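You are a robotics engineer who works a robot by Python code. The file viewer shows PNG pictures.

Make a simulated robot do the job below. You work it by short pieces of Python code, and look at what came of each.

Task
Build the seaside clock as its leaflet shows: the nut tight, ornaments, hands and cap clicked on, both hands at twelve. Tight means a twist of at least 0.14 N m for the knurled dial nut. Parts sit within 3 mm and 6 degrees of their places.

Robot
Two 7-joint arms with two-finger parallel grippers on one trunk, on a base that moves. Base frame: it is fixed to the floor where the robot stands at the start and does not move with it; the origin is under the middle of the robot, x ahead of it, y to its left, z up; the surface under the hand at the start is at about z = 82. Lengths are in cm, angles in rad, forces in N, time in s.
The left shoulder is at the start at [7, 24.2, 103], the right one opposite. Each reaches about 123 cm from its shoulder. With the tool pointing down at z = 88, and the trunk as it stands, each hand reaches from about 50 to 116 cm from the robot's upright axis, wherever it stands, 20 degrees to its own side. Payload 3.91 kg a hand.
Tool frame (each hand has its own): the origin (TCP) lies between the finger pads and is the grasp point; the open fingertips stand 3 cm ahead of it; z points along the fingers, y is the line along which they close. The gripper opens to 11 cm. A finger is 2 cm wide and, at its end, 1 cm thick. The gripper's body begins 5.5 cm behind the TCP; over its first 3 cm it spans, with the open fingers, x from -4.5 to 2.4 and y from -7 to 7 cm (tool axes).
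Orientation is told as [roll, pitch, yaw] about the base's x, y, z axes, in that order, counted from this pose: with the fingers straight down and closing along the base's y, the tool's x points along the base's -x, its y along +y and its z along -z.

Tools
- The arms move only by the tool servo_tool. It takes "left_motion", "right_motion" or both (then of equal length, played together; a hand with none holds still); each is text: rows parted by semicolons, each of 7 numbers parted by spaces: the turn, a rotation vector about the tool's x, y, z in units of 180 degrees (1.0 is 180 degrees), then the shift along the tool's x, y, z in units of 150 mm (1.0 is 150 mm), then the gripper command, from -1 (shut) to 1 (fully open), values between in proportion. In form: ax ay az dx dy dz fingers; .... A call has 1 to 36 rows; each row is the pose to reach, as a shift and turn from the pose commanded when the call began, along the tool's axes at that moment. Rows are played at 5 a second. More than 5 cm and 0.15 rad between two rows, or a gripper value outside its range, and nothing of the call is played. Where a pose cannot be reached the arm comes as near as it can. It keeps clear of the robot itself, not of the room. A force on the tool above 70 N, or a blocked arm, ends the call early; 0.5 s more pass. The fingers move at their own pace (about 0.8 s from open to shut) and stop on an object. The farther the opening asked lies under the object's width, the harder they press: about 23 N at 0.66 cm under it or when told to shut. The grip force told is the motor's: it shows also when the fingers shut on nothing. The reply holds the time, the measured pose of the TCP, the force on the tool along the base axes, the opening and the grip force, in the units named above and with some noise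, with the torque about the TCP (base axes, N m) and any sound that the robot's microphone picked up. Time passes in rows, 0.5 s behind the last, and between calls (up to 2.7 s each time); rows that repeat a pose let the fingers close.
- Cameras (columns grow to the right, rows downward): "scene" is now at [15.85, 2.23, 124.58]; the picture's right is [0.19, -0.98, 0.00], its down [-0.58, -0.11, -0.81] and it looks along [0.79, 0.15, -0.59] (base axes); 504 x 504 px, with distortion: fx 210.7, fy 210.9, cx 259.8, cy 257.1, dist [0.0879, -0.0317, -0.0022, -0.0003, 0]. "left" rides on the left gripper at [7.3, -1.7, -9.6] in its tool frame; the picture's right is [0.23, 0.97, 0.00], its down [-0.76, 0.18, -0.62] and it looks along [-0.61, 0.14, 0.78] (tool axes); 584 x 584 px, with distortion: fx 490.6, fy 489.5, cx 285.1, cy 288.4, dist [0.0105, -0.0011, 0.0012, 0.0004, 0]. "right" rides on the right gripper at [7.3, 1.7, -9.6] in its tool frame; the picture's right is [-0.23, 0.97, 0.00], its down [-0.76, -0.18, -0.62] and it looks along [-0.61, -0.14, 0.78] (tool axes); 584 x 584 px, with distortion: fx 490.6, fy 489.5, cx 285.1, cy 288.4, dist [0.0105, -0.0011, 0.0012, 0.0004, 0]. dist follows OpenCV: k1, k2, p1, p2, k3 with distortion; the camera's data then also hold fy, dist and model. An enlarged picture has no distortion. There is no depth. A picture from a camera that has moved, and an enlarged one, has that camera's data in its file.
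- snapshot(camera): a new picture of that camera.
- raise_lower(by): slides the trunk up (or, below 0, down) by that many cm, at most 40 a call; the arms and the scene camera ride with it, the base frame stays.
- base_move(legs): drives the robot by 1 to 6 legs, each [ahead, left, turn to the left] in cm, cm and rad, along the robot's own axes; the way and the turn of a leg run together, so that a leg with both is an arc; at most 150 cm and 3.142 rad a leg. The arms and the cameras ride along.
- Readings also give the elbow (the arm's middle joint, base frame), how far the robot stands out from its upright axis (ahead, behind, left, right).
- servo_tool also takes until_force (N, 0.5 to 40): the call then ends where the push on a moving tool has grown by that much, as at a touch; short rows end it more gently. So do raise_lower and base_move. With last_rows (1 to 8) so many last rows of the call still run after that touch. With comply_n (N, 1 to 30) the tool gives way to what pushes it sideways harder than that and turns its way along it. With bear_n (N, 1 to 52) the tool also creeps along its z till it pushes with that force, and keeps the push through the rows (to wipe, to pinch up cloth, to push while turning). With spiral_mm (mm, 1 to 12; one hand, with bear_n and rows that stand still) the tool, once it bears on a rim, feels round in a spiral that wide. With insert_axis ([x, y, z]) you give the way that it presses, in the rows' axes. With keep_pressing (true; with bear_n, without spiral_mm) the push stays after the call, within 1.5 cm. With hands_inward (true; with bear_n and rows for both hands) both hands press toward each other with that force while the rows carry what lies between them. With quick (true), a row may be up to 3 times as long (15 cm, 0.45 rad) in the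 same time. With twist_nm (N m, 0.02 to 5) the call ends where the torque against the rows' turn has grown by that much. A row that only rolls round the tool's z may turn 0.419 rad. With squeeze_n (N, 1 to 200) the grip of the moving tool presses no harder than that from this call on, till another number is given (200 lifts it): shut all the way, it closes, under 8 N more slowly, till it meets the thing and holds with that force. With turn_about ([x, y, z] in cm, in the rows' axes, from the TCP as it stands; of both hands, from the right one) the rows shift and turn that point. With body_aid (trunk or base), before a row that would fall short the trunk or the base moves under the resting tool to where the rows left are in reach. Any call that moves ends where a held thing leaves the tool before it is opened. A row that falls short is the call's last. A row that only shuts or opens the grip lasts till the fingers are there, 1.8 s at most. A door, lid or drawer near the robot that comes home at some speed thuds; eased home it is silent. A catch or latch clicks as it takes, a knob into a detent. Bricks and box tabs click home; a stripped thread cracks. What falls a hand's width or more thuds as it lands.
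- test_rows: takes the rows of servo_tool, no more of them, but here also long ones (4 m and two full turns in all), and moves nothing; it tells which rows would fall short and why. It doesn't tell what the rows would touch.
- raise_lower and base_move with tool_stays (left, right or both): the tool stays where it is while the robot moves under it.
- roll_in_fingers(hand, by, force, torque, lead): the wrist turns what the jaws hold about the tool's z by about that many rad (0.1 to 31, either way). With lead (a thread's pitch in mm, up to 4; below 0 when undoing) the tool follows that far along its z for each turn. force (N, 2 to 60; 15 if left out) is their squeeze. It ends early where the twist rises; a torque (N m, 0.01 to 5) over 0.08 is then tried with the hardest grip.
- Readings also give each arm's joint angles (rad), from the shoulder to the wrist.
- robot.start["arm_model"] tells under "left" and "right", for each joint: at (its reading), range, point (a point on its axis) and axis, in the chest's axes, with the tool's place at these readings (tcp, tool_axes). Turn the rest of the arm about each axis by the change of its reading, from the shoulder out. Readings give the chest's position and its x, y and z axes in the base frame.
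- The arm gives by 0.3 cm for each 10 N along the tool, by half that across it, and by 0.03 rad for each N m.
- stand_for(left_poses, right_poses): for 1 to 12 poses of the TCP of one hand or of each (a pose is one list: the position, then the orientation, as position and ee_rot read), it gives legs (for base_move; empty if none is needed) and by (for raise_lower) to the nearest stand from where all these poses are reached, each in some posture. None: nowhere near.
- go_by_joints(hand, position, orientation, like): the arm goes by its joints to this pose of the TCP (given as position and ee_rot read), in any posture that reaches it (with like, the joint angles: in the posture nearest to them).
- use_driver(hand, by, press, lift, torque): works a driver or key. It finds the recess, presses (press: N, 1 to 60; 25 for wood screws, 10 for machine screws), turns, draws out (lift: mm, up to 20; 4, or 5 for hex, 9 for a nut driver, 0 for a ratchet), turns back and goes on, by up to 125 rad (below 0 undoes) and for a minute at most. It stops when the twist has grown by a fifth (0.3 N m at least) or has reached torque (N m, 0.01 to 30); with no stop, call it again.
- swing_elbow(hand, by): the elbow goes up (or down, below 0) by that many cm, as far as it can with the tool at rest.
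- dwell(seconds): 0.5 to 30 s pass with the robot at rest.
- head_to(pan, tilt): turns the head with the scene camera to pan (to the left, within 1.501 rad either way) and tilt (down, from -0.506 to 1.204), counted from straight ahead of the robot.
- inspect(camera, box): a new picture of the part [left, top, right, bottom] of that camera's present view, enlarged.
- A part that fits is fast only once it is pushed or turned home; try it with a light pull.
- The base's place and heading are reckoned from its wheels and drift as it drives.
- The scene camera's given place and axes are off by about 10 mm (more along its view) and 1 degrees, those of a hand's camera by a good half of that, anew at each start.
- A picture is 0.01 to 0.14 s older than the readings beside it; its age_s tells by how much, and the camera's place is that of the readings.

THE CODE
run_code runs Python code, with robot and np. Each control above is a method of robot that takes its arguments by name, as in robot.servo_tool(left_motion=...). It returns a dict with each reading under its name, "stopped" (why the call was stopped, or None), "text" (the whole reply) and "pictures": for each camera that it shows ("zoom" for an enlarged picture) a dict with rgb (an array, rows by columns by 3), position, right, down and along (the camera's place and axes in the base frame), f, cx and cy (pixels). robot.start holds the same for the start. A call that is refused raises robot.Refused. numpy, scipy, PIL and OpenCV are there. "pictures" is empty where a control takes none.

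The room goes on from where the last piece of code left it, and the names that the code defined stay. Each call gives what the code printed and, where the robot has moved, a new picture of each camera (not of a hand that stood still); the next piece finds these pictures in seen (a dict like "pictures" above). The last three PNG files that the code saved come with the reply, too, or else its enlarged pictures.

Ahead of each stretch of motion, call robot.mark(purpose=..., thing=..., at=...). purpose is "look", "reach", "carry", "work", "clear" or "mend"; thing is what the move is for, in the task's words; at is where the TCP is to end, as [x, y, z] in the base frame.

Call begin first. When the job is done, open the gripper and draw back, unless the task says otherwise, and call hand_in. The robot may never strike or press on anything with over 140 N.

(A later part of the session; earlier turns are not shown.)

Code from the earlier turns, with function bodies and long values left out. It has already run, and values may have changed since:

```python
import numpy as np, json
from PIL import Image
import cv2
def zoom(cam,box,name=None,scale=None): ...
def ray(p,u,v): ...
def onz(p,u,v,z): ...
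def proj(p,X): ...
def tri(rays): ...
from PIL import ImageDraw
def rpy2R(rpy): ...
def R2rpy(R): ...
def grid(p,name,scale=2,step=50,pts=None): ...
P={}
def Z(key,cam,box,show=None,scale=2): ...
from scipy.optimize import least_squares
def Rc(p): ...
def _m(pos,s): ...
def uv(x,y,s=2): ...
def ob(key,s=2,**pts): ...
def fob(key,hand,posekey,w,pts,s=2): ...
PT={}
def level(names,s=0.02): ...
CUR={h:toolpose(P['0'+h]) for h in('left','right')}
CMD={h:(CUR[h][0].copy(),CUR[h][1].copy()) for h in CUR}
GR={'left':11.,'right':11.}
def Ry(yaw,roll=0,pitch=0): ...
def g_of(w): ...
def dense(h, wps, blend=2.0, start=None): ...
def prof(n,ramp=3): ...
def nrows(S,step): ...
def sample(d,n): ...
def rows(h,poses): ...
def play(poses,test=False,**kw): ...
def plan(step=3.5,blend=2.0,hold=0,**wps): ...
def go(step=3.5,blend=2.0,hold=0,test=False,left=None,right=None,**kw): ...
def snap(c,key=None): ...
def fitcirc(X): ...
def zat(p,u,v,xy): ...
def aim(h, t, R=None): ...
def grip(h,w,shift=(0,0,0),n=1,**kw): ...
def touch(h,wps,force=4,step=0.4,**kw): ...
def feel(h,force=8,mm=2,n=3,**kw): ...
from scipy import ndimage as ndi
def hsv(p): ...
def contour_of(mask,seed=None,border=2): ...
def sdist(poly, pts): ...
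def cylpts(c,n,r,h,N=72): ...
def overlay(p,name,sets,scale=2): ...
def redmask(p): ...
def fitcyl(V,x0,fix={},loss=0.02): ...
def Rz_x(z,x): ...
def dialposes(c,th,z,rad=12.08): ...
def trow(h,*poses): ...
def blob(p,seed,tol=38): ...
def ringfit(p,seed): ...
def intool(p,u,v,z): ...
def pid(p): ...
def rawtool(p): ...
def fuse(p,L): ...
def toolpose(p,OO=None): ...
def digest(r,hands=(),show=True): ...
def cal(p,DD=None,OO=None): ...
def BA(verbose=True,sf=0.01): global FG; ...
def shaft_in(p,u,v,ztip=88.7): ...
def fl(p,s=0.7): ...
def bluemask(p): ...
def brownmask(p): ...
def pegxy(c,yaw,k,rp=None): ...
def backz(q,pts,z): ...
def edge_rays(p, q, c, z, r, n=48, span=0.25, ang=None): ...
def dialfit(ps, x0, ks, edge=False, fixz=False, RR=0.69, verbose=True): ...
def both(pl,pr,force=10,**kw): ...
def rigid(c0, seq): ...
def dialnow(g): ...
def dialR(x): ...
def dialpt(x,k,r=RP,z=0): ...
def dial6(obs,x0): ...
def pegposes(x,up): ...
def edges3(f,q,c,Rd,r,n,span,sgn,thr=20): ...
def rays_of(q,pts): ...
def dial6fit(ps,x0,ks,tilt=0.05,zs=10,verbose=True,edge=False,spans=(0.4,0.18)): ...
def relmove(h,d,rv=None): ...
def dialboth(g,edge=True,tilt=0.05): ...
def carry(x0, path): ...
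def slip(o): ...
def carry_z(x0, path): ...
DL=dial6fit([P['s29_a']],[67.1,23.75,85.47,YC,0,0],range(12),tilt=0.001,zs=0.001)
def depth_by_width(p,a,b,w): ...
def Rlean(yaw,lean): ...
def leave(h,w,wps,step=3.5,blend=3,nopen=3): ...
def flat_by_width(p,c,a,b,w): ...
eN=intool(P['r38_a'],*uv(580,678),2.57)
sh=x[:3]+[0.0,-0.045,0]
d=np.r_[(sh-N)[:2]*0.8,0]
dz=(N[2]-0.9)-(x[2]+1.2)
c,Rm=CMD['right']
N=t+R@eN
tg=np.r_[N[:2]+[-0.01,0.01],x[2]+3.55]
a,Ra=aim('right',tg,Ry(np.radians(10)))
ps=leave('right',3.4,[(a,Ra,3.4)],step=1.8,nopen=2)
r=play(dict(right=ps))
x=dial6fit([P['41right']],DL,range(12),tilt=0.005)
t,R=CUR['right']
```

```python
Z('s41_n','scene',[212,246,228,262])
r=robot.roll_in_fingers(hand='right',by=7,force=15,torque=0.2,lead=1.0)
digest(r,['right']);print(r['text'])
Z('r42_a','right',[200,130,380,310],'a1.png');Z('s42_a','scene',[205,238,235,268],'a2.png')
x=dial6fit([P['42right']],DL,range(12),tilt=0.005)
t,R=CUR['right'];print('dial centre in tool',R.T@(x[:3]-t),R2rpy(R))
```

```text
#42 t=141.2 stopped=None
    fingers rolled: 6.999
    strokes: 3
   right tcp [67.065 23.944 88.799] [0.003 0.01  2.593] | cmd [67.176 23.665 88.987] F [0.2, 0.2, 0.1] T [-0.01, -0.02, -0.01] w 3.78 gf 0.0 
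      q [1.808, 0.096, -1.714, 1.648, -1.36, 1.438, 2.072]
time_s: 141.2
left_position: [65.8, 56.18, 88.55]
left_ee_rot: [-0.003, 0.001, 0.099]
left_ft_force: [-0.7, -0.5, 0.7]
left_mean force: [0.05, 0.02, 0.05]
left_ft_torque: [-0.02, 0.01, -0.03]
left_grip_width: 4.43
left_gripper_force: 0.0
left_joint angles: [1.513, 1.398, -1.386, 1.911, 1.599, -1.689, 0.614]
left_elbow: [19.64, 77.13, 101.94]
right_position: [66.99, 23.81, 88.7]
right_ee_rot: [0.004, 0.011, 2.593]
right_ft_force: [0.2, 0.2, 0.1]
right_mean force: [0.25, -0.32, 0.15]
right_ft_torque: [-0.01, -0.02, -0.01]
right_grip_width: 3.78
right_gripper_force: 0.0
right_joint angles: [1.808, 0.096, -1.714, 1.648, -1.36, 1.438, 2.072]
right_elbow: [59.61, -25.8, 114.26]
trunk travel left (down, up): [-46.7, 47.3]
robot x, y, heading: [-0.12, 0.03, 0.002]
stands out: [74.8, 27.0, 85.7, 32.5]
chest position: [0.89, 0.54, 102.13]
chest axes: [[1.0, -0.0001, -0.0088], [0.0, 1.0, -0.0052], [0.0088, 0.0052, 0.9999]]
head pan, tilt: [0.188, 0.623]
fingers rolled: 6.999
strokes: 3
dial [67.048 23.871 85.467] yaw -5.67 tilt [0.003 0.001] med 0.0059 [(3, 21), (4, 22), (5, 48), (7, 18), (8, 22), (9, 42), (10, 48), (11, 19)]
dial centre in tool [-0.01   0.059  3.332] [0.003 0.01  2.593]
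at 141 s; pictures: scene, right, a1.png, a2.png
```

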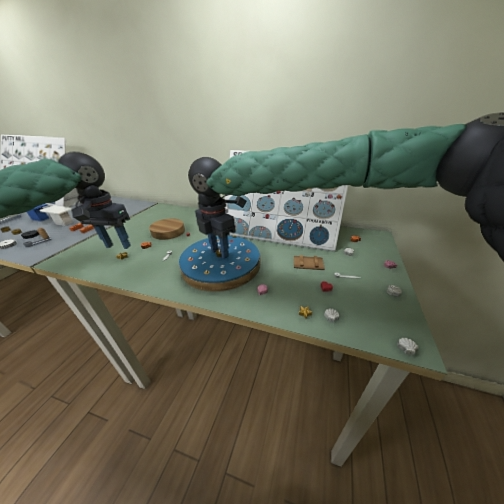

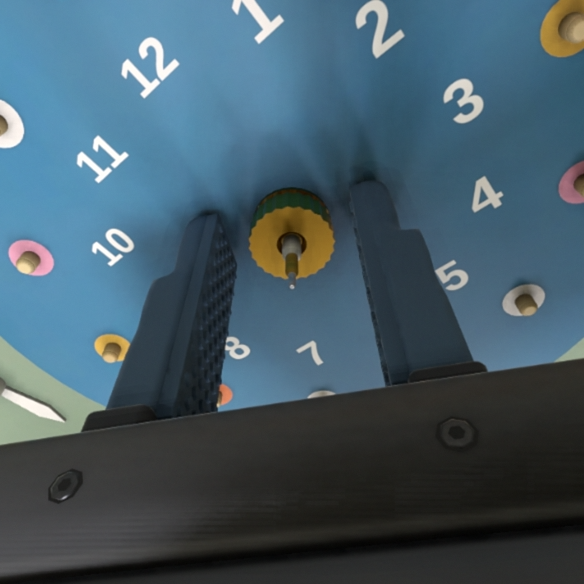

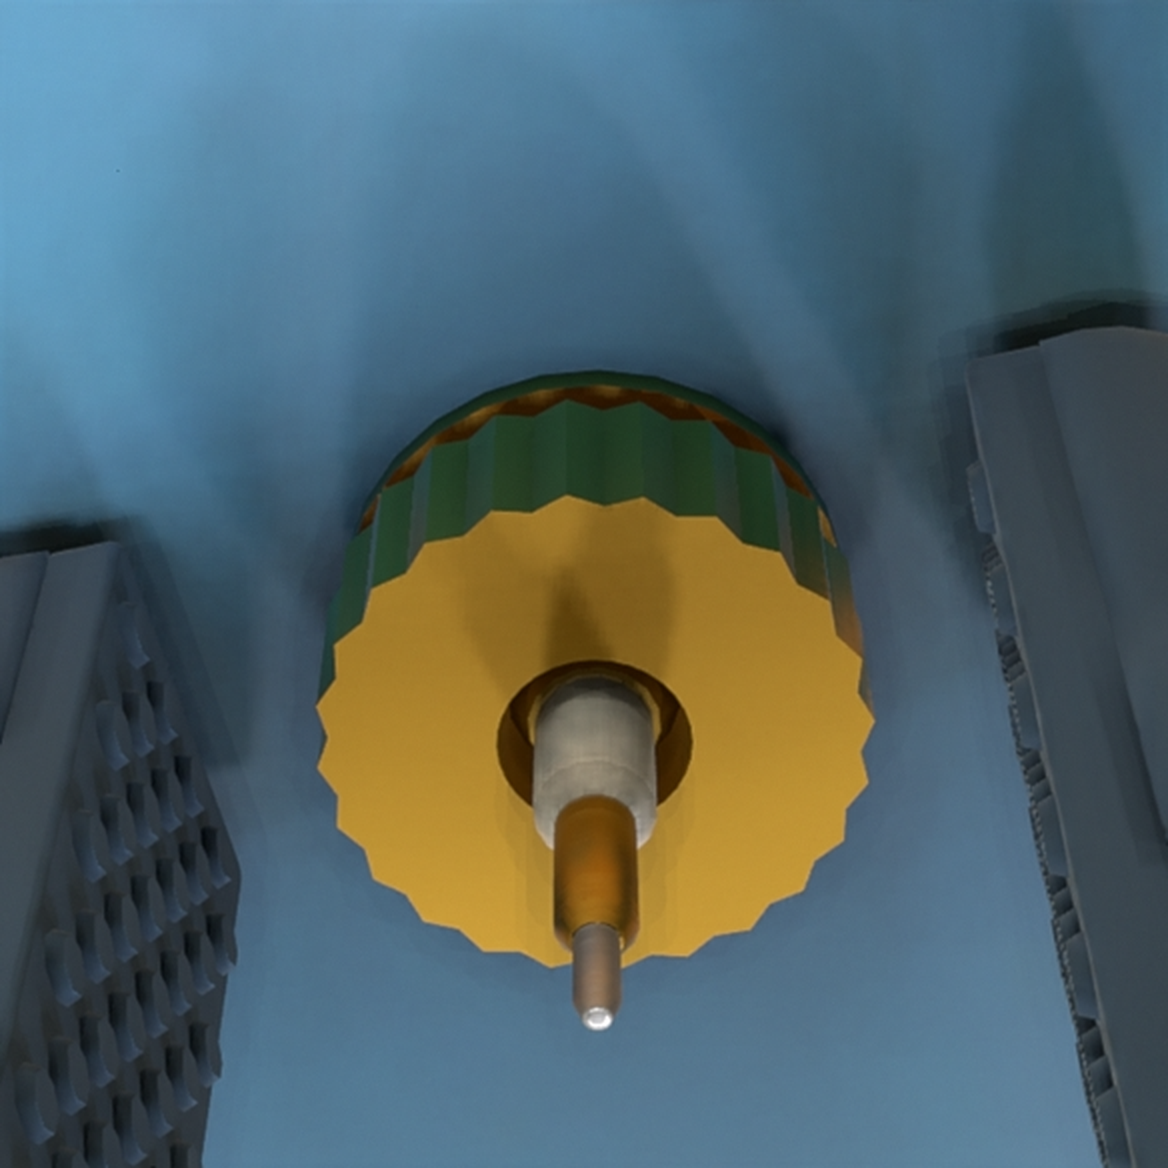

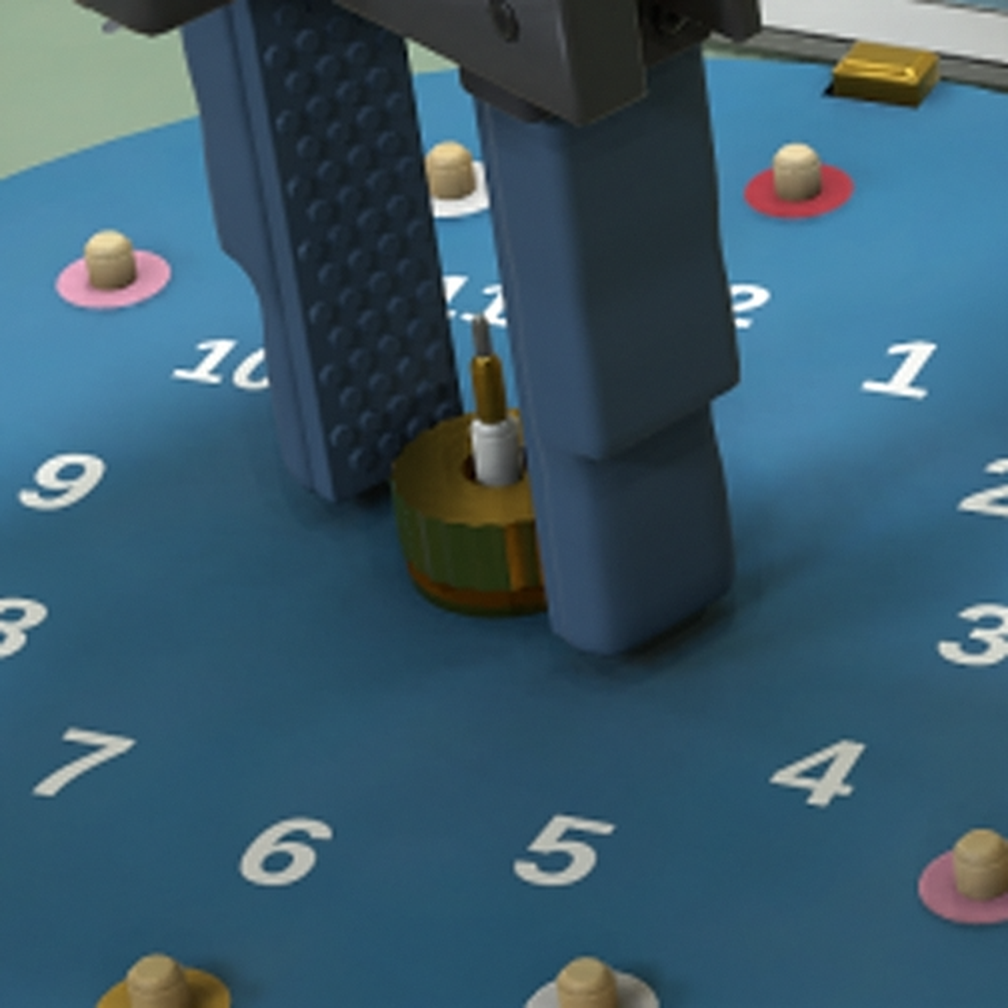

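```python
r=robot.roll_in_fingers(hand='right',by=20,force=15,torque=0.2,lead=0.4)
digest(r,['right']);print(r['stopped'])
Z('r43_a','right',[200,130,380,310],'a1.png');Z('s43_a','scene',[205,238,235,268],'a2.png')
x=dial6fit([P['43right']],DL,range(12),tilt=0.005)
t,R=CUR['right'];print('dial centre in tool',R.T@(x[:3]-t),R2rpy(R))
```

```text
#43 t=207.3 stopped=None
    fingers rolled: 16.877
    strokes: 7
   right tcp [66.92  23.921 88.644] [0.002 0.011 1.634] | cmd [67.176 23.665 88.987] F [-0.2, 0.7, -0.7] T [0.0, 0.01, -0.02] w 3.51 gf 0.1 
      q [1.976, 0.054, -1.902, 1.646, -1.18, 1.264, 2.969]
None
dial [66.929 23.963 85.535] yaw -6.24 tilt [ 0.003 -0.002] med 0.006 [(0, 31), (1, 17), (5, 23), (6, 26), (7, 46), (11, 47)]
dial centre in tool [-0.077 -0.017  3.109] [0.002 0.011 1.634]
at 207 s; pictures: scene, right, a1.png, a2.png
```

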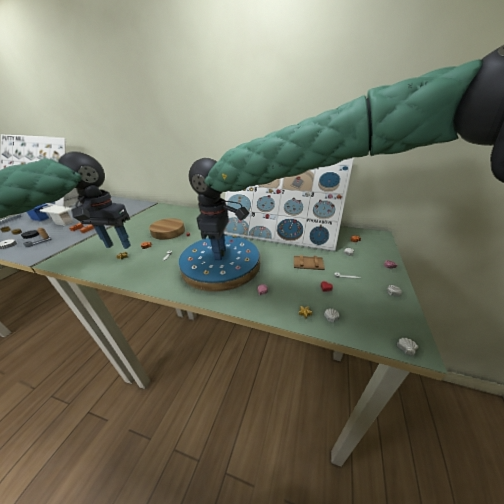

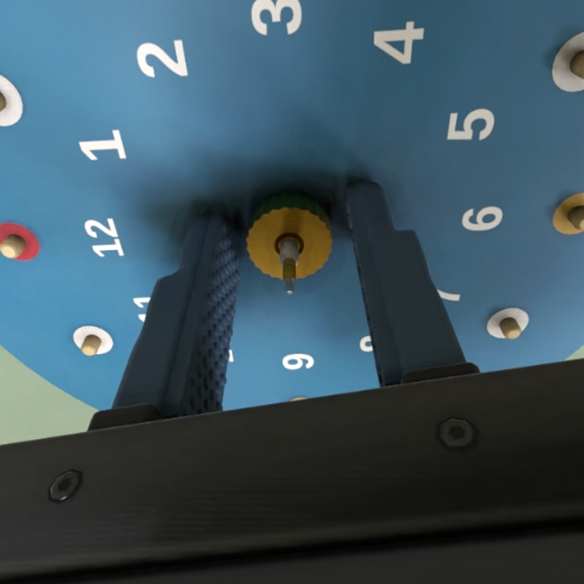

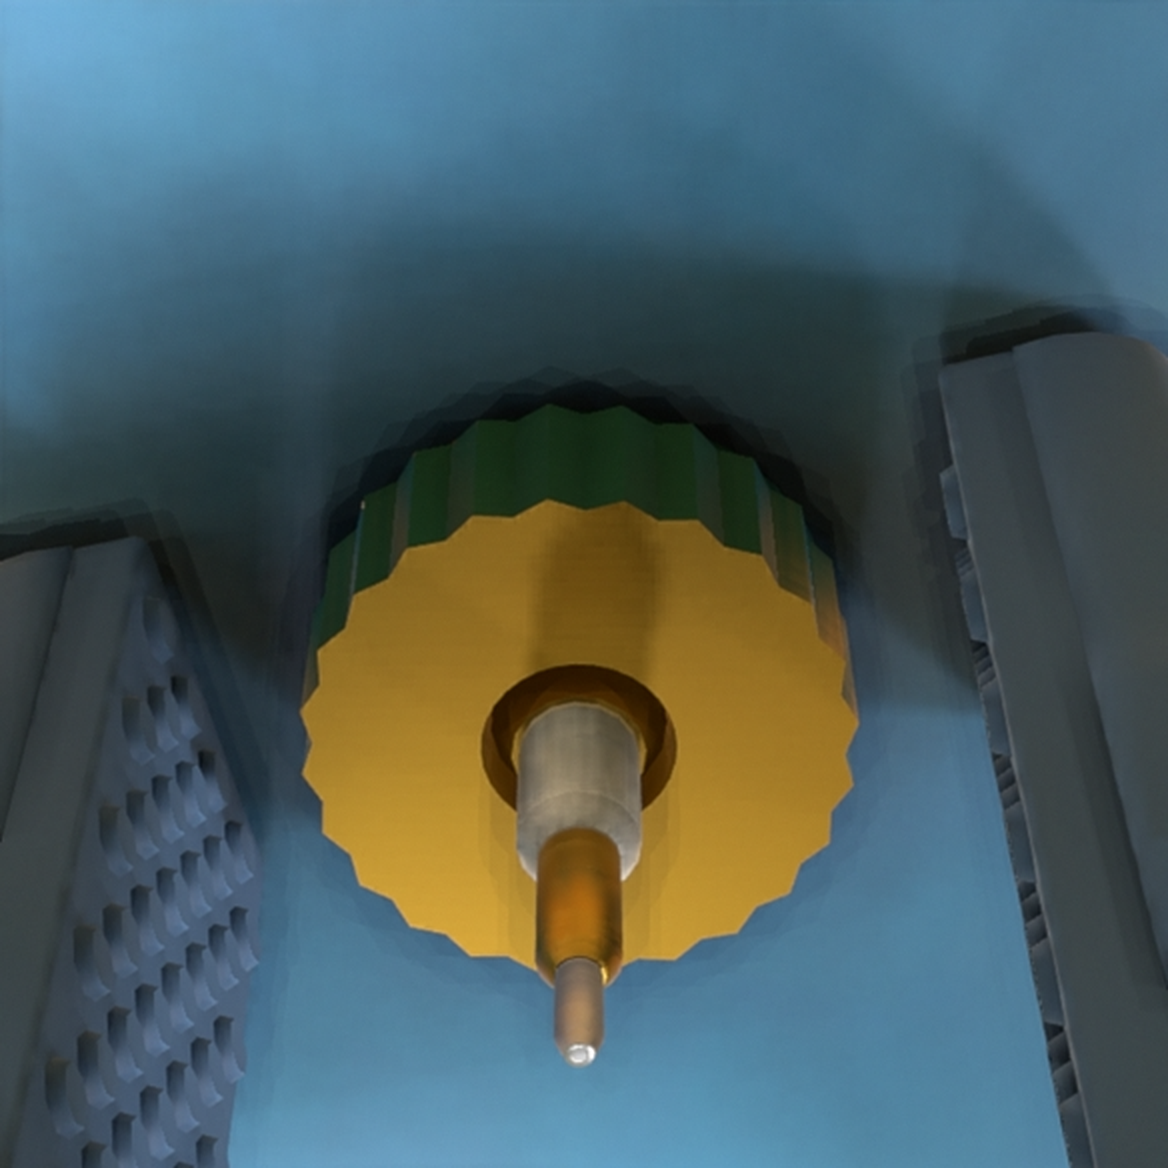

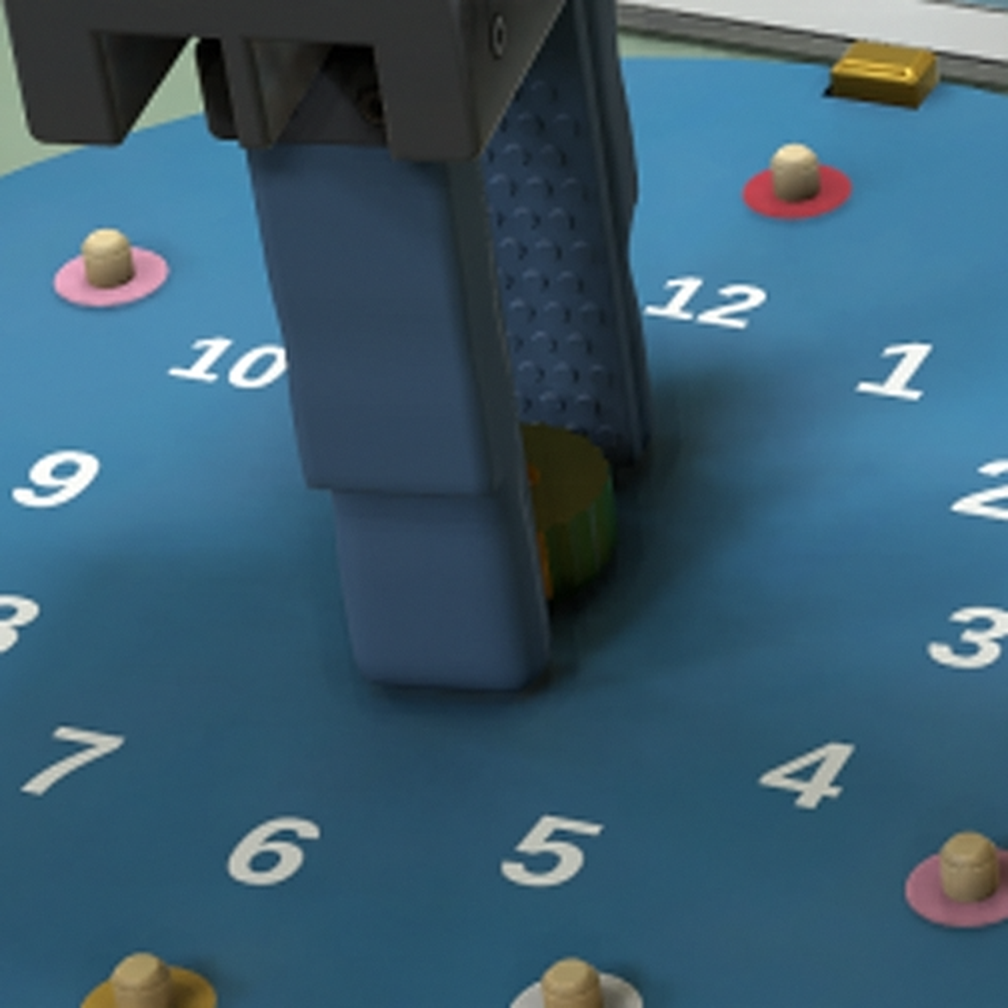

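```python
print(r['text']);print([k for k in r if k!='pictures'])
p=P['r43_a'];N=flat_by_width(p,(579,748),(301,712),(852,782),2.5);print(N,N-x[:3])
for key,c,a,b in(('r41_a',(582,715),(304,690),(858,748)),('r42_a',(595,742),(317,706),(868,782))):
    N=flat_by_width(P[key],c,a,b,2.5);xx=dial6fit([P[key[1:3]+'right']],DL,range(12),tilt=0.005,verbose=False);print(key,N-xx[:3])
Z('s43_b','scene',[170,215,270,315],'a1.png');xs=dial6fit([P['s43_b']],DL,range(12),tilt=0.001,zs=0.001)
```

```text
time_s: 207.3
left_position: [65.8, 56.18, 88.54]
left_ee_rot: [-0.003, 0.001, 0.099]
left_ft_force: [-0.6, 0.3, 0.3]
left_mean force: [0.1, -0.01, 0.04]
left_ft_torque: [0.01, -0.01, 0.01]
left_grip_width: 4.43
left_gripper_force: 0.1
left_joint angles: [1.515, 1.398, -1.386, 1.911, 1.599, -1.689, 0.614]
left_elbow: [20.14, 76.94, 102.33]
right_position: [66.95, 23.91, 88.63]
right_ee_rot: [0.001, 0.012, 1.632]
right_ft_force: [-0.2, 0.7, -0.7]
right_mean force: [0.25, -0.18, -0.07]
right_ft_torque: [0.0, 0.01, -0.02]
right_grip_width: 3.51
right_gripper_force: 0.1
right_joint angles: [1.976, 0.054, -1.902, 1.646, -1.18, 1.264, 2.969]
right_elbow: [57.28, -23.75, 122.57]
trunk travel left (down, up): [-46.7, 47.3]
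robot x, y, heading: [-0.12, 0.03, 0.002]
stands out: [72.7, 27.0, 85.7, 31.9]
chest position: [0.88, 0.55, 102.11]
chest axes: [[1.0, 0.0, -0.0087], [0.0, 1.0, -0.0053], [0.0087, 0.0053, 0.9999]]
head pan, tilt: [0.188, 0.623]
fingers rolled: 16.877
strokes: 7
['stopped', 'text', 'time_s', 'left_position', 'left_ee_rot', 'left_ft_force', 'left_mean force', 'left_ft_torque', 'left_grip_width', 'left_gripper_force', 'left_joint angles', 'left_elbow', 'right_position', 'right_ee_rot', 'right_ft_force', 'right_mean force', 'right_ft_torque', 'right_grip_width', 'right_gripper_force', 'right_joint angles', 'right_elbow', 'trunk travel left (down, up)', 'robot x, y, heading', 'stands out', 'chest position', 'chest axes', 'head pan, tilt', 'fingers rolled', 'strokes']
[66.939 23.947 86.544] [ 0.011 -0.015  1.009]
r41_a [-0.039 -0.023  1.364]
r42_a [-0.016  0.019  1.255]
dial [67.008 23.98  85.47 ] yaw -6.11 tilt [ 0.002 -0.003] med 0.0155 [(0, 42), (1, 43), (2, 44), (3, 44), (4, 47), (5, 46), (6, 45), (7, 44), (8, 43), (9, 43), (10, 42)]
at 207 s; pictures: a1.png
```

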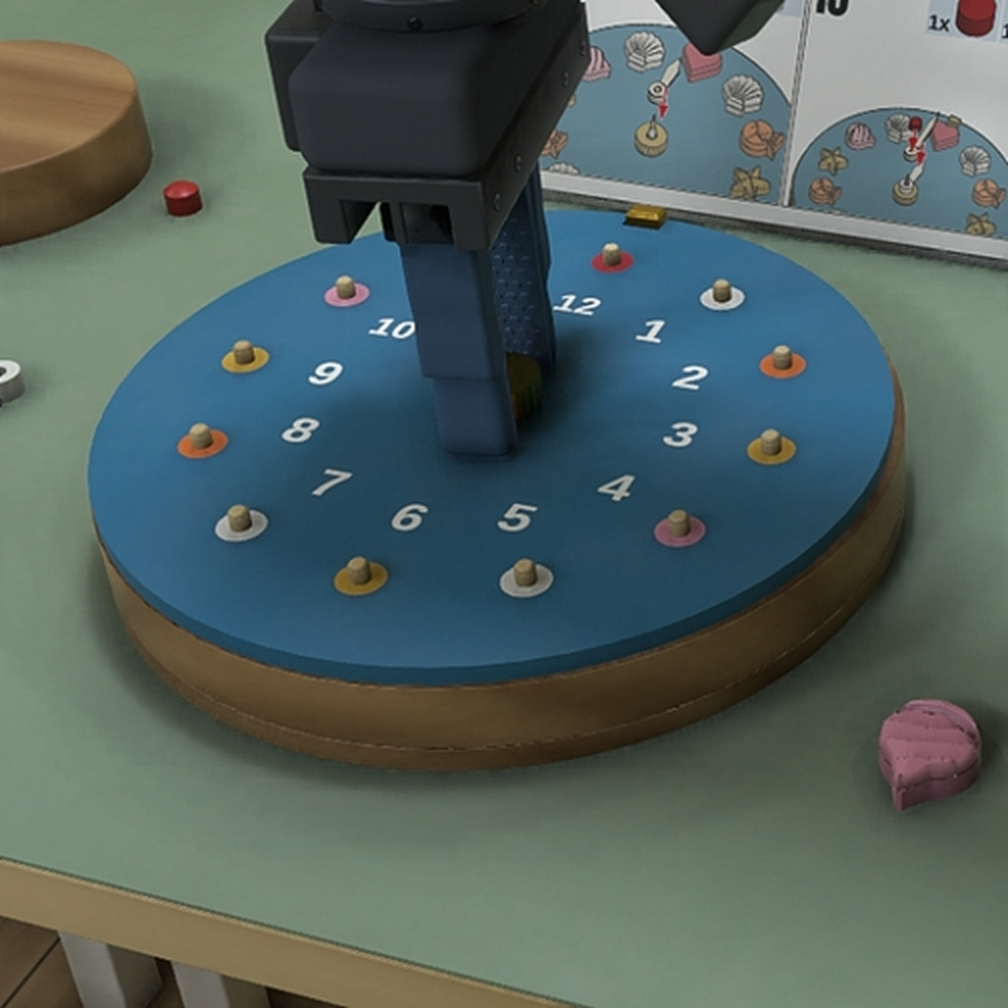

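```python
CMD['right']=(CUR['right'][0].copy(),CUR['right'][1].copy());GR['right']=3.5
c,Rm=CMD['right'];Ra=Ry(R2rpy(Rm)[2])
r=play(dict(right=[(c+[0.07,-0.11,0.27],Ra,3.5)]))
r=robot.roll_in_fingers(hand='right',by=8,force=15,torque=0.2,lead=0.4)
digest(r,['right']);print(r['text'][-300:])
Z('r45_a','right',[200,130,380,310],'a1.png');Z('s45_b','scene',[170,215,270,315],'a2.png')
x=dial6fit([P['45right']],xs,range(12),tilt=0.005);xs=dial6fit([P['s45_b']],xs,range(12),tilt=0.001,zs=0.001)
t,R=CUR['right'];print('dial centre in tool',R.T@(x[:3]-t),R2rpy(R))
```

```text
#44 t=207.9 stopped=None
   right tcp [67.129 23.89  88.795] [ 0.001 -0.002  1.635] | cmd [66.99  23.811 88.914] F [-0.2, -0.7, 0.3] T [0.01, 0.0, 0.02] w 3.51 gf 0.1 
      q [1.974, 0.063, -1.899, 1.651, -1.182, 1.255, 2.967]
#45 t=227.6 stopped=the twist at the wrist rose to the torque asked for
    fingers rolled: 0.96
    strokes: 2
    stopped: the twist at the wrist rose to the torque asked for
   right tcp [67.18  23.83  88.895] [-0.003  0.002 -1.6  ] | cmd [66.99  23.811 88.914] F [0.3, 0.1, -0.8] T [0.02, -0.03, 0.01] w 3.57 gf 0.1 
      q [1.74, 0.108, -1.635, 1.648, -1.412, 1.504, -0.014]
: [-0.12, 0.03, 0.002]
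stands out: [72.8, 27.0, 85.7, 32.8]
chest position: [0.89, 0.53, 102.1]
chest axes: [[1.0, 0.0, -0.0088], [0.0, 1.0, -0.0052], [0.0088, 0.0052, 0.9999]]
head pan, tilt: [0.188, 0.623]
fingers rolled: 0.96
strokes: 2
stopped: the twist at the wrist rose to the torque asked for
dial [67.087 23.918 85.452] yaw -6.4 tilt [-0.003  0.002] med 0.0066 [(0, 26), (1, 48), (3, 26), (5, 46), (6, 40), (7, 16), (11, 22)]
dial [67.06  23.927 85.47 ] yaw -6.25 tilt [ 0.002 -0.003] med 0.0146 [(0, 42), (1, 42), (2, 43), (3, 44), (4, 46), (5, 45), (6, 47), (7, 45), (8, 43), (9, 42), (10, 43)]
dial centre in tool [ 0.077 -0.087  3.444] [-0.003  0.002 -1.6  ]
at 228 s; pictures: scene, right, a1.png, a2.png
```

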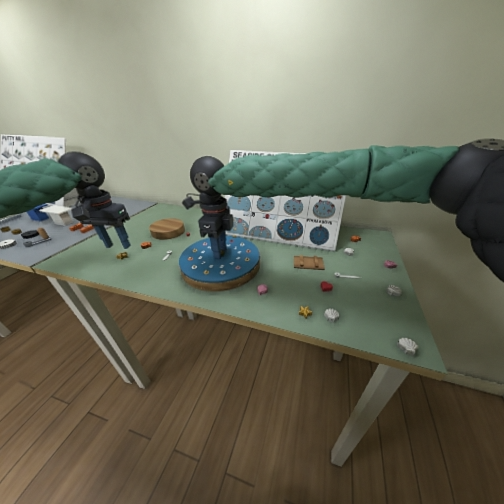

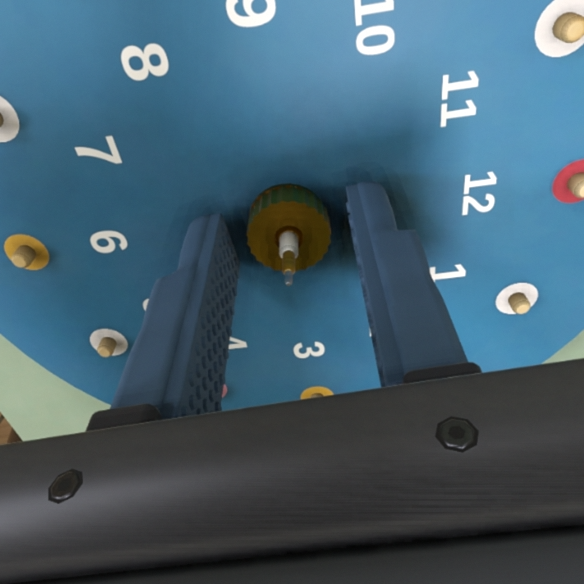

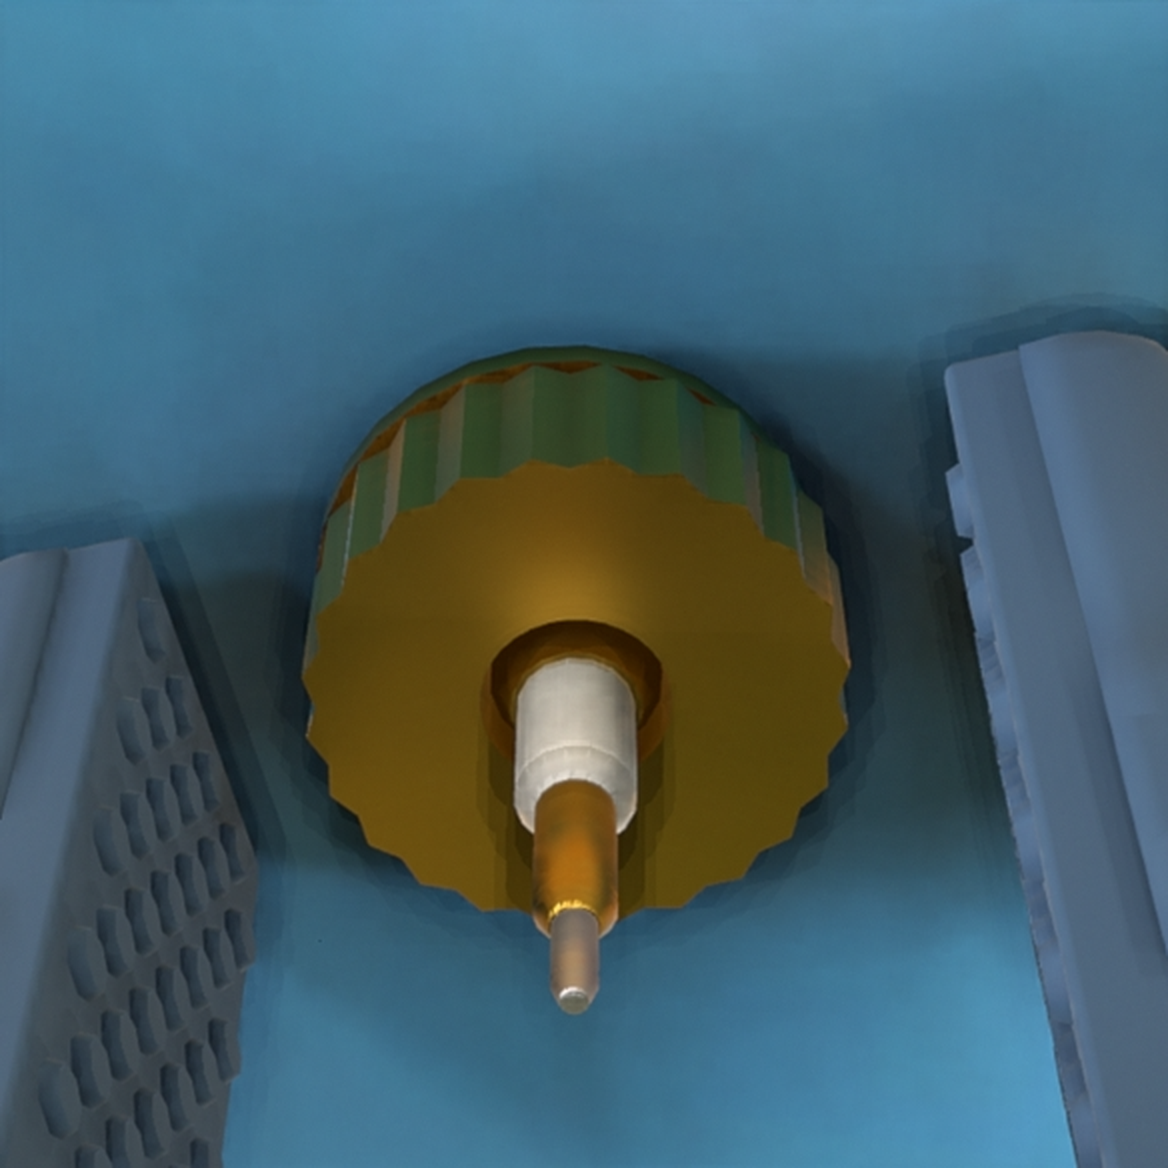

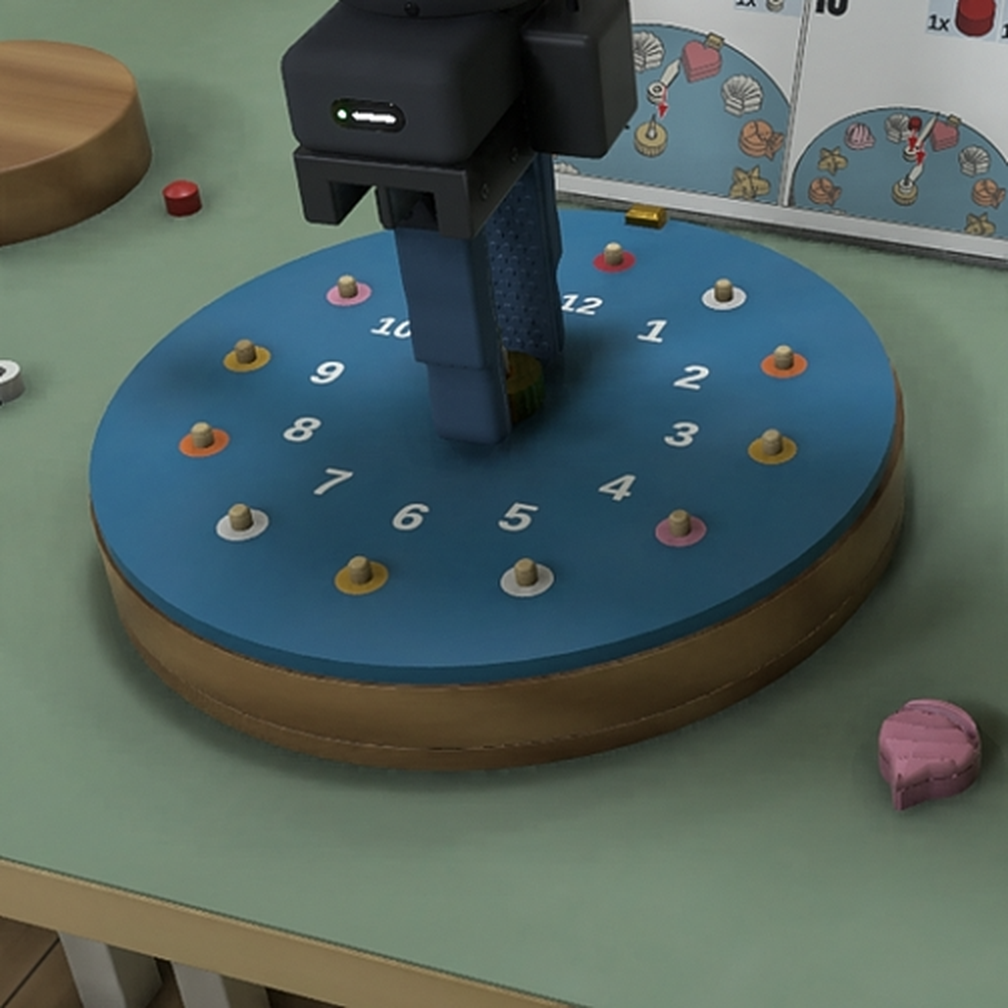

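```python
DL=np.array([67.06,23.925,85.47,np.radians(-6.3),0,0])
for i in range(2,12):
    j=json.load(open('pics/%03d_zoom.json'%i));print(i,{k:j[k] for k in j if k in('position','f','cx','cy')})
```

```text
2 {'position': [15.85, 2.23, 124.58], 'f': 741.7, 'cx': 157.0, 'cy': 447.1}
3 {'position': [15.85, 2.23, 124.58], 'f': 1666.1, 'cx': 265.8, 'cy': 735.1}
4 {'position': [15.85, 2.23, 124.58], 'f': 1684.1, 'cx': -190.1, 'cy': 723.2}
5 {'position': [15.85, 2.23, 124.58], 'f': 1663.5, 'cx': 313.1, 'cy': 526.2}
6 {'position': [15.85, 2.23, 124.58], 'f': 1678.9, 'cx': -112.7, 'cy': 434.8}
7 {'position': [66.42, -4.79, 123.01], 'f': 2205.7, 'cx': 67.7, 'cy': 802.7}
8 {'position': [66.42, -4.79, 123.01], 'f': 2054.1, 'cx': -417.6, 'cy': 809.5}
9 {'position': [15.85, 2.23, 124.58], 'f': 1074.6, 'cx': 770.6, 'cy': 286.7}
10 {'position': [15.85, 2.23, 124.58], 'f': 1068.3, 'cx': 440.4, 'cy': 237.1}
11 {'position': [15.85, 2.23, 124.58], 'f': 770.0, 'cx': -83.6, 'cy': 116.7}
at 228 s; pictures: none, as the robot has not moved
```

```python
j=json.load(open('pics/007_zoom.json'));pz={k:(np.array(v) if isinstance(v,list) else v) for k,v in j.items()};pz['rgb']=np.array(Image.open('pics/007_zoom.png').convert('RGB'));pz['cam']='right';P['top']=pz
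q=cal(pz)
up=PT['lfj']-PT['lfi'];up/=np.linalg.norm(up)
# leaflet's horizontal direction: level and square to 'up'
hz=np.cross(up,[0,0,1]);hz/=np.linalg.norm(hz);print(up,hz)
nL=np.cross(hz,up)
def onleaf(u,v):
    o,d=ray(q,u,v);X=o+d*((PT['lfi']-o)@nL)/(d@nL);return np.array([(X-PT['lfi'])@hz,(X-PT['lfi'])@up])
f=fl(pz);m=(f.sum(2)<330)&(f[...,2]>f[...,0]*0.9)
c=contour_of(m,(250,200));c=c[(c[:,1]<385)]
X=np.array([onleaf(*u) for u in c]);cc,rr,e=fitcirc(X);print(cc,rr,e)
print('cap',onleaf(*uv(493,498)),'stars',onleaf(*uv(245,524)),onleaf(*uv(745,476)),onleaf(*uv(476,296)))
s3,s9=onleaf(*uv(245,524)),onleaf(*uv(745,476));print(np.linalg.norm(s3-s9)/2/rr*12,np.degrees(np.arctan2(*(s3-s9)[::-1])))
k=rr/12.0;N=1200;sc=48
gx,gy=np.meshgrid((np.arange(N)-N/2)/sc,-(np.arange(N)-N/2)/sc)
W3=PT['lfi']+np.outer(cc[0]+k*gx.ravel(),hz)+np.outer(cc[1]+k*gy.ravel(),up)
U=proj(q,W3).astype(np.float32);TOP=cv2.remap(pz['rgb'],U[:,0].reshape(N,N),U[:,1].reshape(N,N),cv2.INTER_CUBIC)
im=Image.fromarray(TOP);d=ImageDraw.Draw(im)
for i in range(13):
    a=np.radians(30*i);rp=8.6 if i<12 else 0;x_,y_=N/2+sc*rp*np.sin(a),N/2-sc*rp*np.cos(a);d.line([x_-9,y_,x_+9,y_],fill=(0,255,0),width=1);d.line([x_,y_-9,x_,y_+9],fill=(0,255,0),width=1)
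im.save('a1.png')
```

```text
[ 0.493 -0.059  0.868] [-0.12  -0.993  0.   ]
[-4.968  3.497] 3.1103399029222207 0.04991511030351381
cap [-4.966  3.498] stars [-2.735  3.505] [-7.211  3.538] [-4.991  1.273]
8.634194007611281 -0.43464393182468725
at 228 s; pictures: a1.png
```

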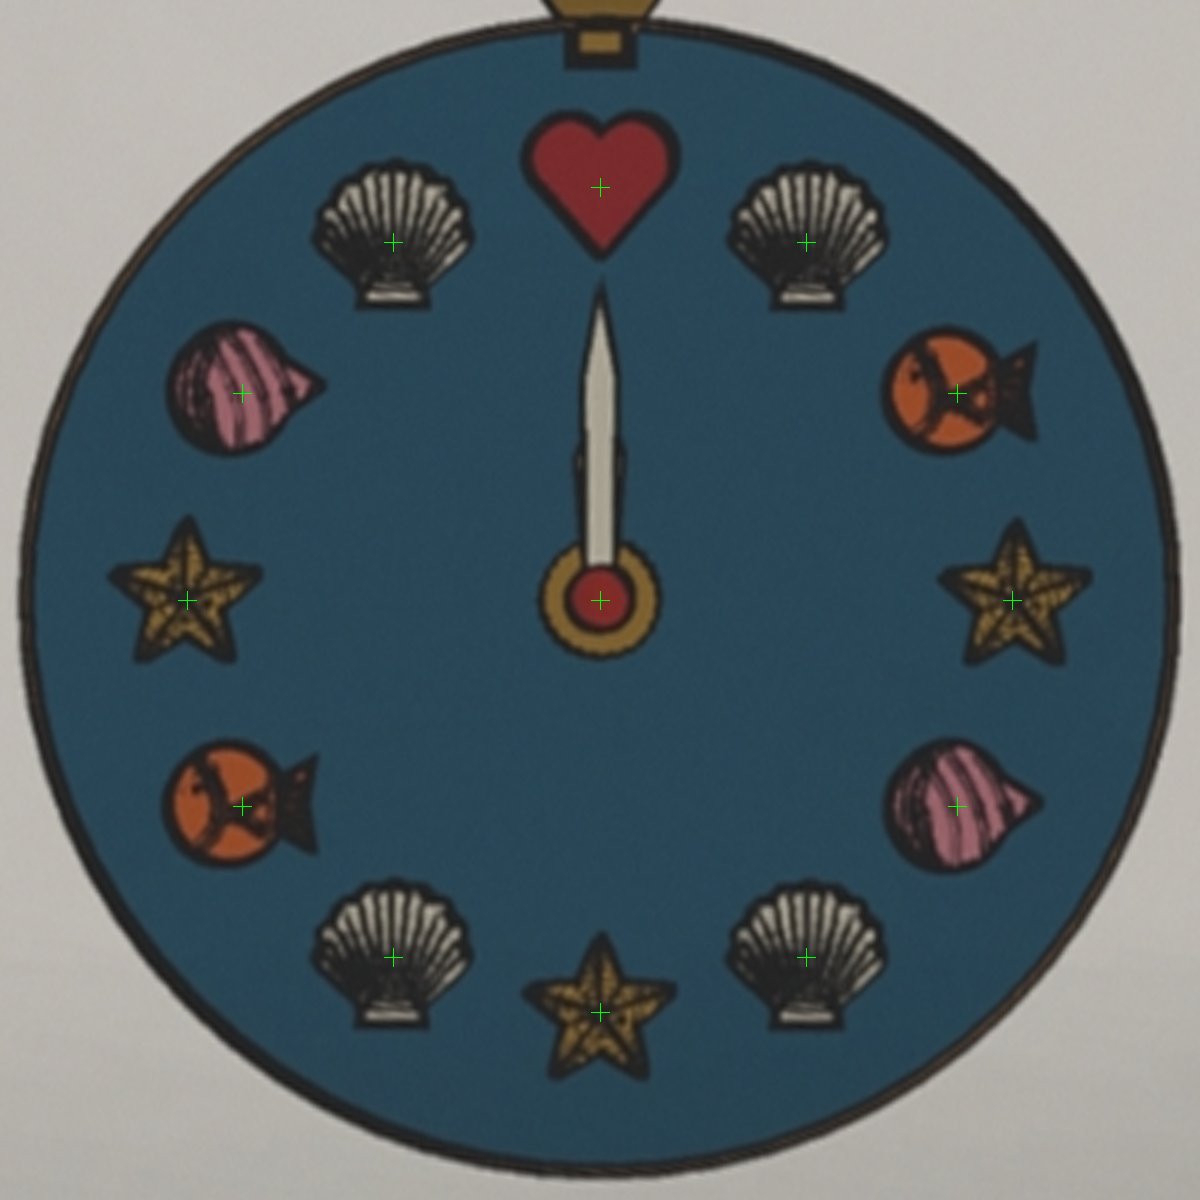

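```python
KIND={0:'heart',1:'scallop',2:'fish',3:'star',4:'conch',5:'scallop',6:'star',7:'scallop',8:'fish',9:'star',10:'conch',11:'scallop'}
f=cv2.GaussianBlur(TOP,(0,0),1.0).astype(float)
soft=np.clip(((f[...,2]-f[...,0])-0)/ (45.),0,1)
mask=ndi.binary_fill_holes(soft<0.5)&(np.hypot(gx,gy)<11)
lab,_=ndi.label(mask)
GS=0.02;GN=300;gg=(np.arange(GN)-GN/2)*GS   # object grid: a = toward twelve, b = to the left
def sdf_of(k,dx=0,dy=0):
    a=np.radians(30*k);px,py=N/2+sc*8.6*np.sin(a)+dx,N/2-sc*8.6*np.cos(a)+dy
    m=lab==lab[int(py),int(px)];sd=(ndi.distance_transform_edt(~m)-ndi.distance_transform_edt(m));sd=np.where(sd>0,sd-.5,sd+.5)/sc
    sd=ndi.gaussian_filter(sd,1.0);A,B=np.meshgrid(gg,gg,indexing='ij')
    return ndi.map_coordinates(sd,[py-A*sc,px-B*sc],order=1),np.array(ndi.center_of_mass(m))[::-1]-[px,py]
for k in range(12): print(k,KIND[k],sdf_of(k)[1]/sc)
```

```text
0 heart [0.  8.6]
1 scallop [-4.3    7.448]
2 fish [-7.448  4.3  ]
3 star [-8.6  0. ]
4 conch [-7.448 -4.3  ]
5 scallop [-4.3   -7.448]
6 star [ 0.  -8.6]
7 scallop [ 4.3   -7.448]
8 fish [ 7.448 -4.3  ]
9 star [ 8.6 -0. ]
10 conch [7.448 4.3  ]
11 scallop [4.3   7.448]
at 228 s; pictures: none, as the robot has not moved
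```

```python
print(f[600,400],f[600,187])
thr=(f[600,400,2]-f[600,400,0])/2
mask=ndi.binary_fill_holes(((f[...,2]-f[...,0])<thr)&(np.hypot(gx,gy)<10.8));lab,_=ndi.label(mask)
cen={k:sdf_of(k)[1] for k in range(12)}
for k in range(12): print(k,KIND[k],cen[k]/sc)
# residual warp: centroid offset = shape offset + linear field (zero at the cap)
kinds=['heart','scallop','fish','star','conch'];A=[];B=[]
for k in range(12):
    a=np.radians(30*k);A.append([KIND[k]==n for n in kinds]+[np.sin(a),np.cos(a)]);B.append(cen[k])
sol=np.linalg.lstsq(np.array(A,float),np.array(B),rcond=None)[0];print(sol/sc,(np.array(A,float)@sol-B).std()/sc)
SDF={}
for n in kinds:
    L=[]
    for k in range(12):
        if KIND[k]==n:
            a=np.radians(30*k);w=np.array([np.sin(a),np.cos(a)])@sol[5:]+sol[3];L.append(sdf_of(k,*w)[0])
    SDF[n]=np.mean(L,0)
    m=SDF[n]<0;i,j=np.where(m);print(n,'up',gg[i].min().round(2),gg[i].max().round(2),'left',gg[j].min().round(2),gg[j].max().round(2),'centroid',gg[i].mean().round(3),gg[j].mean().round(3))
im=np.concatenate([np.clip(128+SDF[n][::-1,::-1]*2000,0,255) for n in kinds],1).astype(np.uint8);im[150,:]=128;im[:,150::300]=128;Image.fromarray(im).save('a1.png')
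```

```text
[40. 70. 87.] [37. 36. 34.]
0 heart [ 0.011 -0.319]
1 scallop [ 0.036 -0.177]
2 fish [-0.022 -0.044]
3 star [ 0.044 -0.016]
4 conch [-0.088 -0.001]
5 scallop [ 0.014 -0.085]
6 star [-0.014  0.013]
7 scallop [-0.025 -0.113]
8 fish [-0.106 -0.04 ]
9 star [-0.039 -0.071]
10 conch [-0.142 -0.099]
11 scallop [-0.004 -0.201]
[[-0.002 -0.266]
 [ 0.005 -0.144]
 [-0.064 -0.042]
 [ 0.002 -0.042]
 [-0.115 -0.05 ]
 [ 0.04   0.027]
 [ 0.014 -0.053]] 0.0011892736896210847
heart up -1.62 1.52 left -1.66 1.68 centroid 0.224 0.003
scallop up -1.52 1.66 left -1.68 1.7 centroid 0.102 -0.003
fish up -1.34 1.38 left -1.58 1.66 centroid -0.0 0.066
star up -1.38 1.68 left -1.6 1.6 centroid -0.0 -0.001
conch up -1.4 1.44 left -1.74 1.58 centroid 0.008 0.116
at 228 s; pictures: a1.png
```

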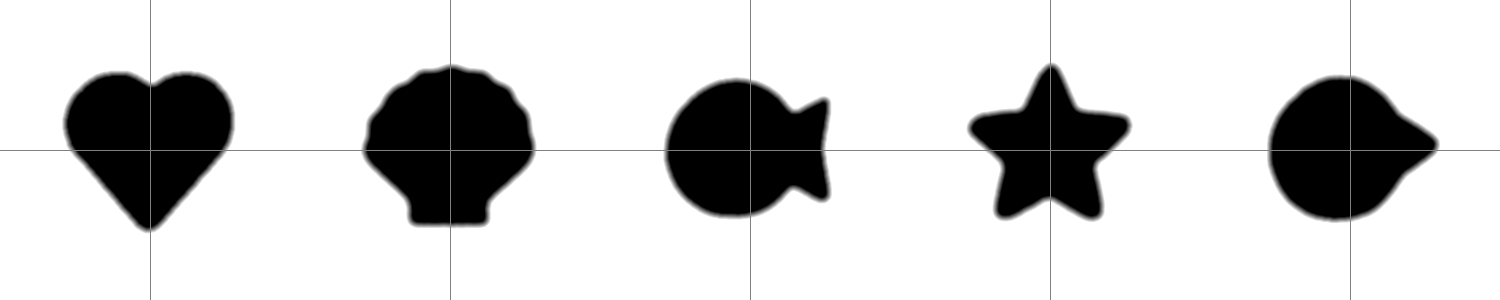

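```python
def warm(p,kind):
    f=fl(p,0.8);s=f.sum(2)+15
    if kind=='star': return (f[...,0]-f[...,2])/s>0.13
    if kind=='scallop': return ((f[...,0]-f[...,1])/s>-0.016)&((f[...,2]-f[...,0])/s<0.03)&(s>150)
    return (f[...,0]-f[...,1])/s>0.04
def fingerish(p):
    f=fl(p,0.8);return (f[...,2]-f[...,0])/(f.sum(2)+15)>0.05
ZS=np.arange(0,1.62,0.04)
SHAPE={n:np.array([0.07,0.9,1.0]) for n in kinds}   # inset, height of the straight side, rounding
def sil(kind,o,d,x,shp):
    # o,d: rays ; x=(cx,cy,zbase,yaw)
    s=((x[2]+ZS)[None,:]-o[2])/d[:,2:3];X=o[0]+s*d[:,:1]-x[0];Y=o[1]+s*d[:,1:2]-x[1]
    c,sn=np.cos(x[3]),np.sin(x[3]);a=c*X+sn*Y;b=-sn*X+c*Y
    v=ndi.map_coordinates(SDF[kind],[a/GS+GN/2,b/GS+GN/2],order=1,mode='nearest')
    return (v+shp[0]+shp[2]*np.clip(ZS-shp[1],0,None)**2).min(1)
def fingermask(p,w):
    # image region covered by the two fingers of this picture's hand
    t,R=toolpose(p);q=cal(p);m=np.zeros(p['rgb'].shape[:2],np.uint8)
    for s in(-1,1):
        C=np.array([[x,s*(w/2+y),z] for x in(-1.03,1.03) for y in(-0.03,1.2) for z in(-3,3.03)])
        cv2.fillConvexPoly(m,cv2.convexHull(np.round(proj(q,C@R.T+t)).astype(np.int32)),1)
    return m>0
def orn_contour(p,kind,x,w=None):
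    q=cal(p);seed=proj(q,[x[0],x[1],x[2]+1.0])[0];m=warm(p,kind)
    C=np.array([[x[0]+2.3*np.cos(a),x[1]+2.3*np.sin(a),x[2]+z] for a in np.linspace(0,6.28,24) for z in(0,1.3)])
    roi=np.zeros(m.shape,np.uint8);cv2.fillConvexPoly(roi,cv2.convexHull(np.round(proj(q,C)).astype(np.int32)),1)
    m=ndi.binary_opening(m&(roi>0),iterations=1)
    c=contour_of(m,np.clip(seed,0,m.shape[0]-1))
    if w is not None and p['cam']!='scene':
        fm=ndi.binary_dilation(fingermask(p,w),iterations=4);c=c[~fm[np.round(c[:,1]).astype(int),np.round(c[:,0]).astype(int)]]
    return c
def ornfit(kind,ps,x0,free=(0,1,3),shape=False,w=None,show=None,verbose=True,yaws=(0,)):
    x0=np.array(x0,float);V=[]
    for p in ps:
        q=cal(p);c=orn_contour(p,kind,x0,w);V.append((q,c,rays_of(q,c)))
    free=list(free)
    def un(y): x=x0.copy();x[free]=y[:len(free)];return x,(y[len(free):] if shape else SHAPE[kind])
    def fun(y):
        x,s=un(y);return np.concatenate([sil(kind,q['position'],d,x,s)*(1 if q['cam']!='scene' else .6) for q,c,d in V]+([(s-SHAPE[kind])*[.01,.01,.003]] if shape else []))
    best=None
    for dy in yaws:
        y=(x0+[0,0,0,dy])[free];y=np.r_[y,SHAPE[kind]] if shape else y
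        for fs in(0.15,0.02):
            s=least_squares(fun,y,loss='cauchy',f_scale=fs,x_scale=0.1,diff_step=None,jac=lambda y:np.stack([(fun(y+2e-3*e)-fun(y-2e-3*e))/4e-3 for e in np.eye(len(y))],1),max_nfev=25);y=s.x
        if best is None or s.cost<best.cost: best=s
    x,shp=un(best.x)
    if shape: SHAPE[kind]=shp
    if verbose: print(kind,x[:3],'yaw',np.degrees(x[3]).round(1),'shape',shp,'med',np.median(abs(best.fun)).round(4),'n',len(best.fun))
    if show:
        q,c,d=V[0];H=q['rgb'].shape[0];uu,vv=np.meshgrid(np.arange(0,H,2.),np.arange(0,H,2.));lo,hi=c.min(0)-25,c.max(0)+25
        ok=(uu>lo[0])&(uu<hi[0])&(vv>lo[1])&(vv<hi[1]);U=np.c_[uu[ok],vv[ok]];v=sil(kind,q['position'],rays_of(q,U),x,shp)
        px=np.linalg.norm(x[:3]-q['position'])/q['f']
        overlay(q,show,[(c,(0,255,0)),(U[abs(v)<px*.5],(255,0,255)),(proj(q,x[:3]),(0,255,255))],scale=1.5)
    return x
x=ornfit('star',[P['l29_a']],[65.41,55.98,82.0,np.radians(-12.3)],shape=True,show='a1.png')
x=ornfit('star',[P['l29_a'],P['l1_b'],P['s28_c'],P['s1_f']],x,free=(0,1,2,3),shape=True)
x=ornfit('star',[P['l1_b']],[65.41,55.98,82.0,np.radians(-12.3)],show='a2.png')
x=ornfit('star',[P['s28_c']],[65.41,55.98,82.0,np.radians(-12.3)],show='a3.png')
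x=ornfit('star',[P['l29_a']],[65.41,55.98,82.0,np.radians(-12.3)],free=(0,1,2,3))
```

```text
star [65.345 55.788 82.   ] yaw -11.4 shape [0.093 0.806 0.654] med 0.01 n 624
star [65.239 55.765 82.203] yaw -11.5 shape [ 0.118  1.025 43.942] med 0.0273 n 1404
star [65.359 55.924 82.   ] yaw -11.1 shape [ 0.118  1.025 43.942] med 0.0181 n 474
star [65.327 55.89  82.   ] yaw -11.4 shape [ 0.118  1.025 43.942] med 0.0173 n 139
star [65.209 55.738 82.299] yaw -11.4 shape [ 0.118  1.025 43.942] med 0.0096 n 621
at 228 s; pictures: a1.png, a2.png, a3.png
```

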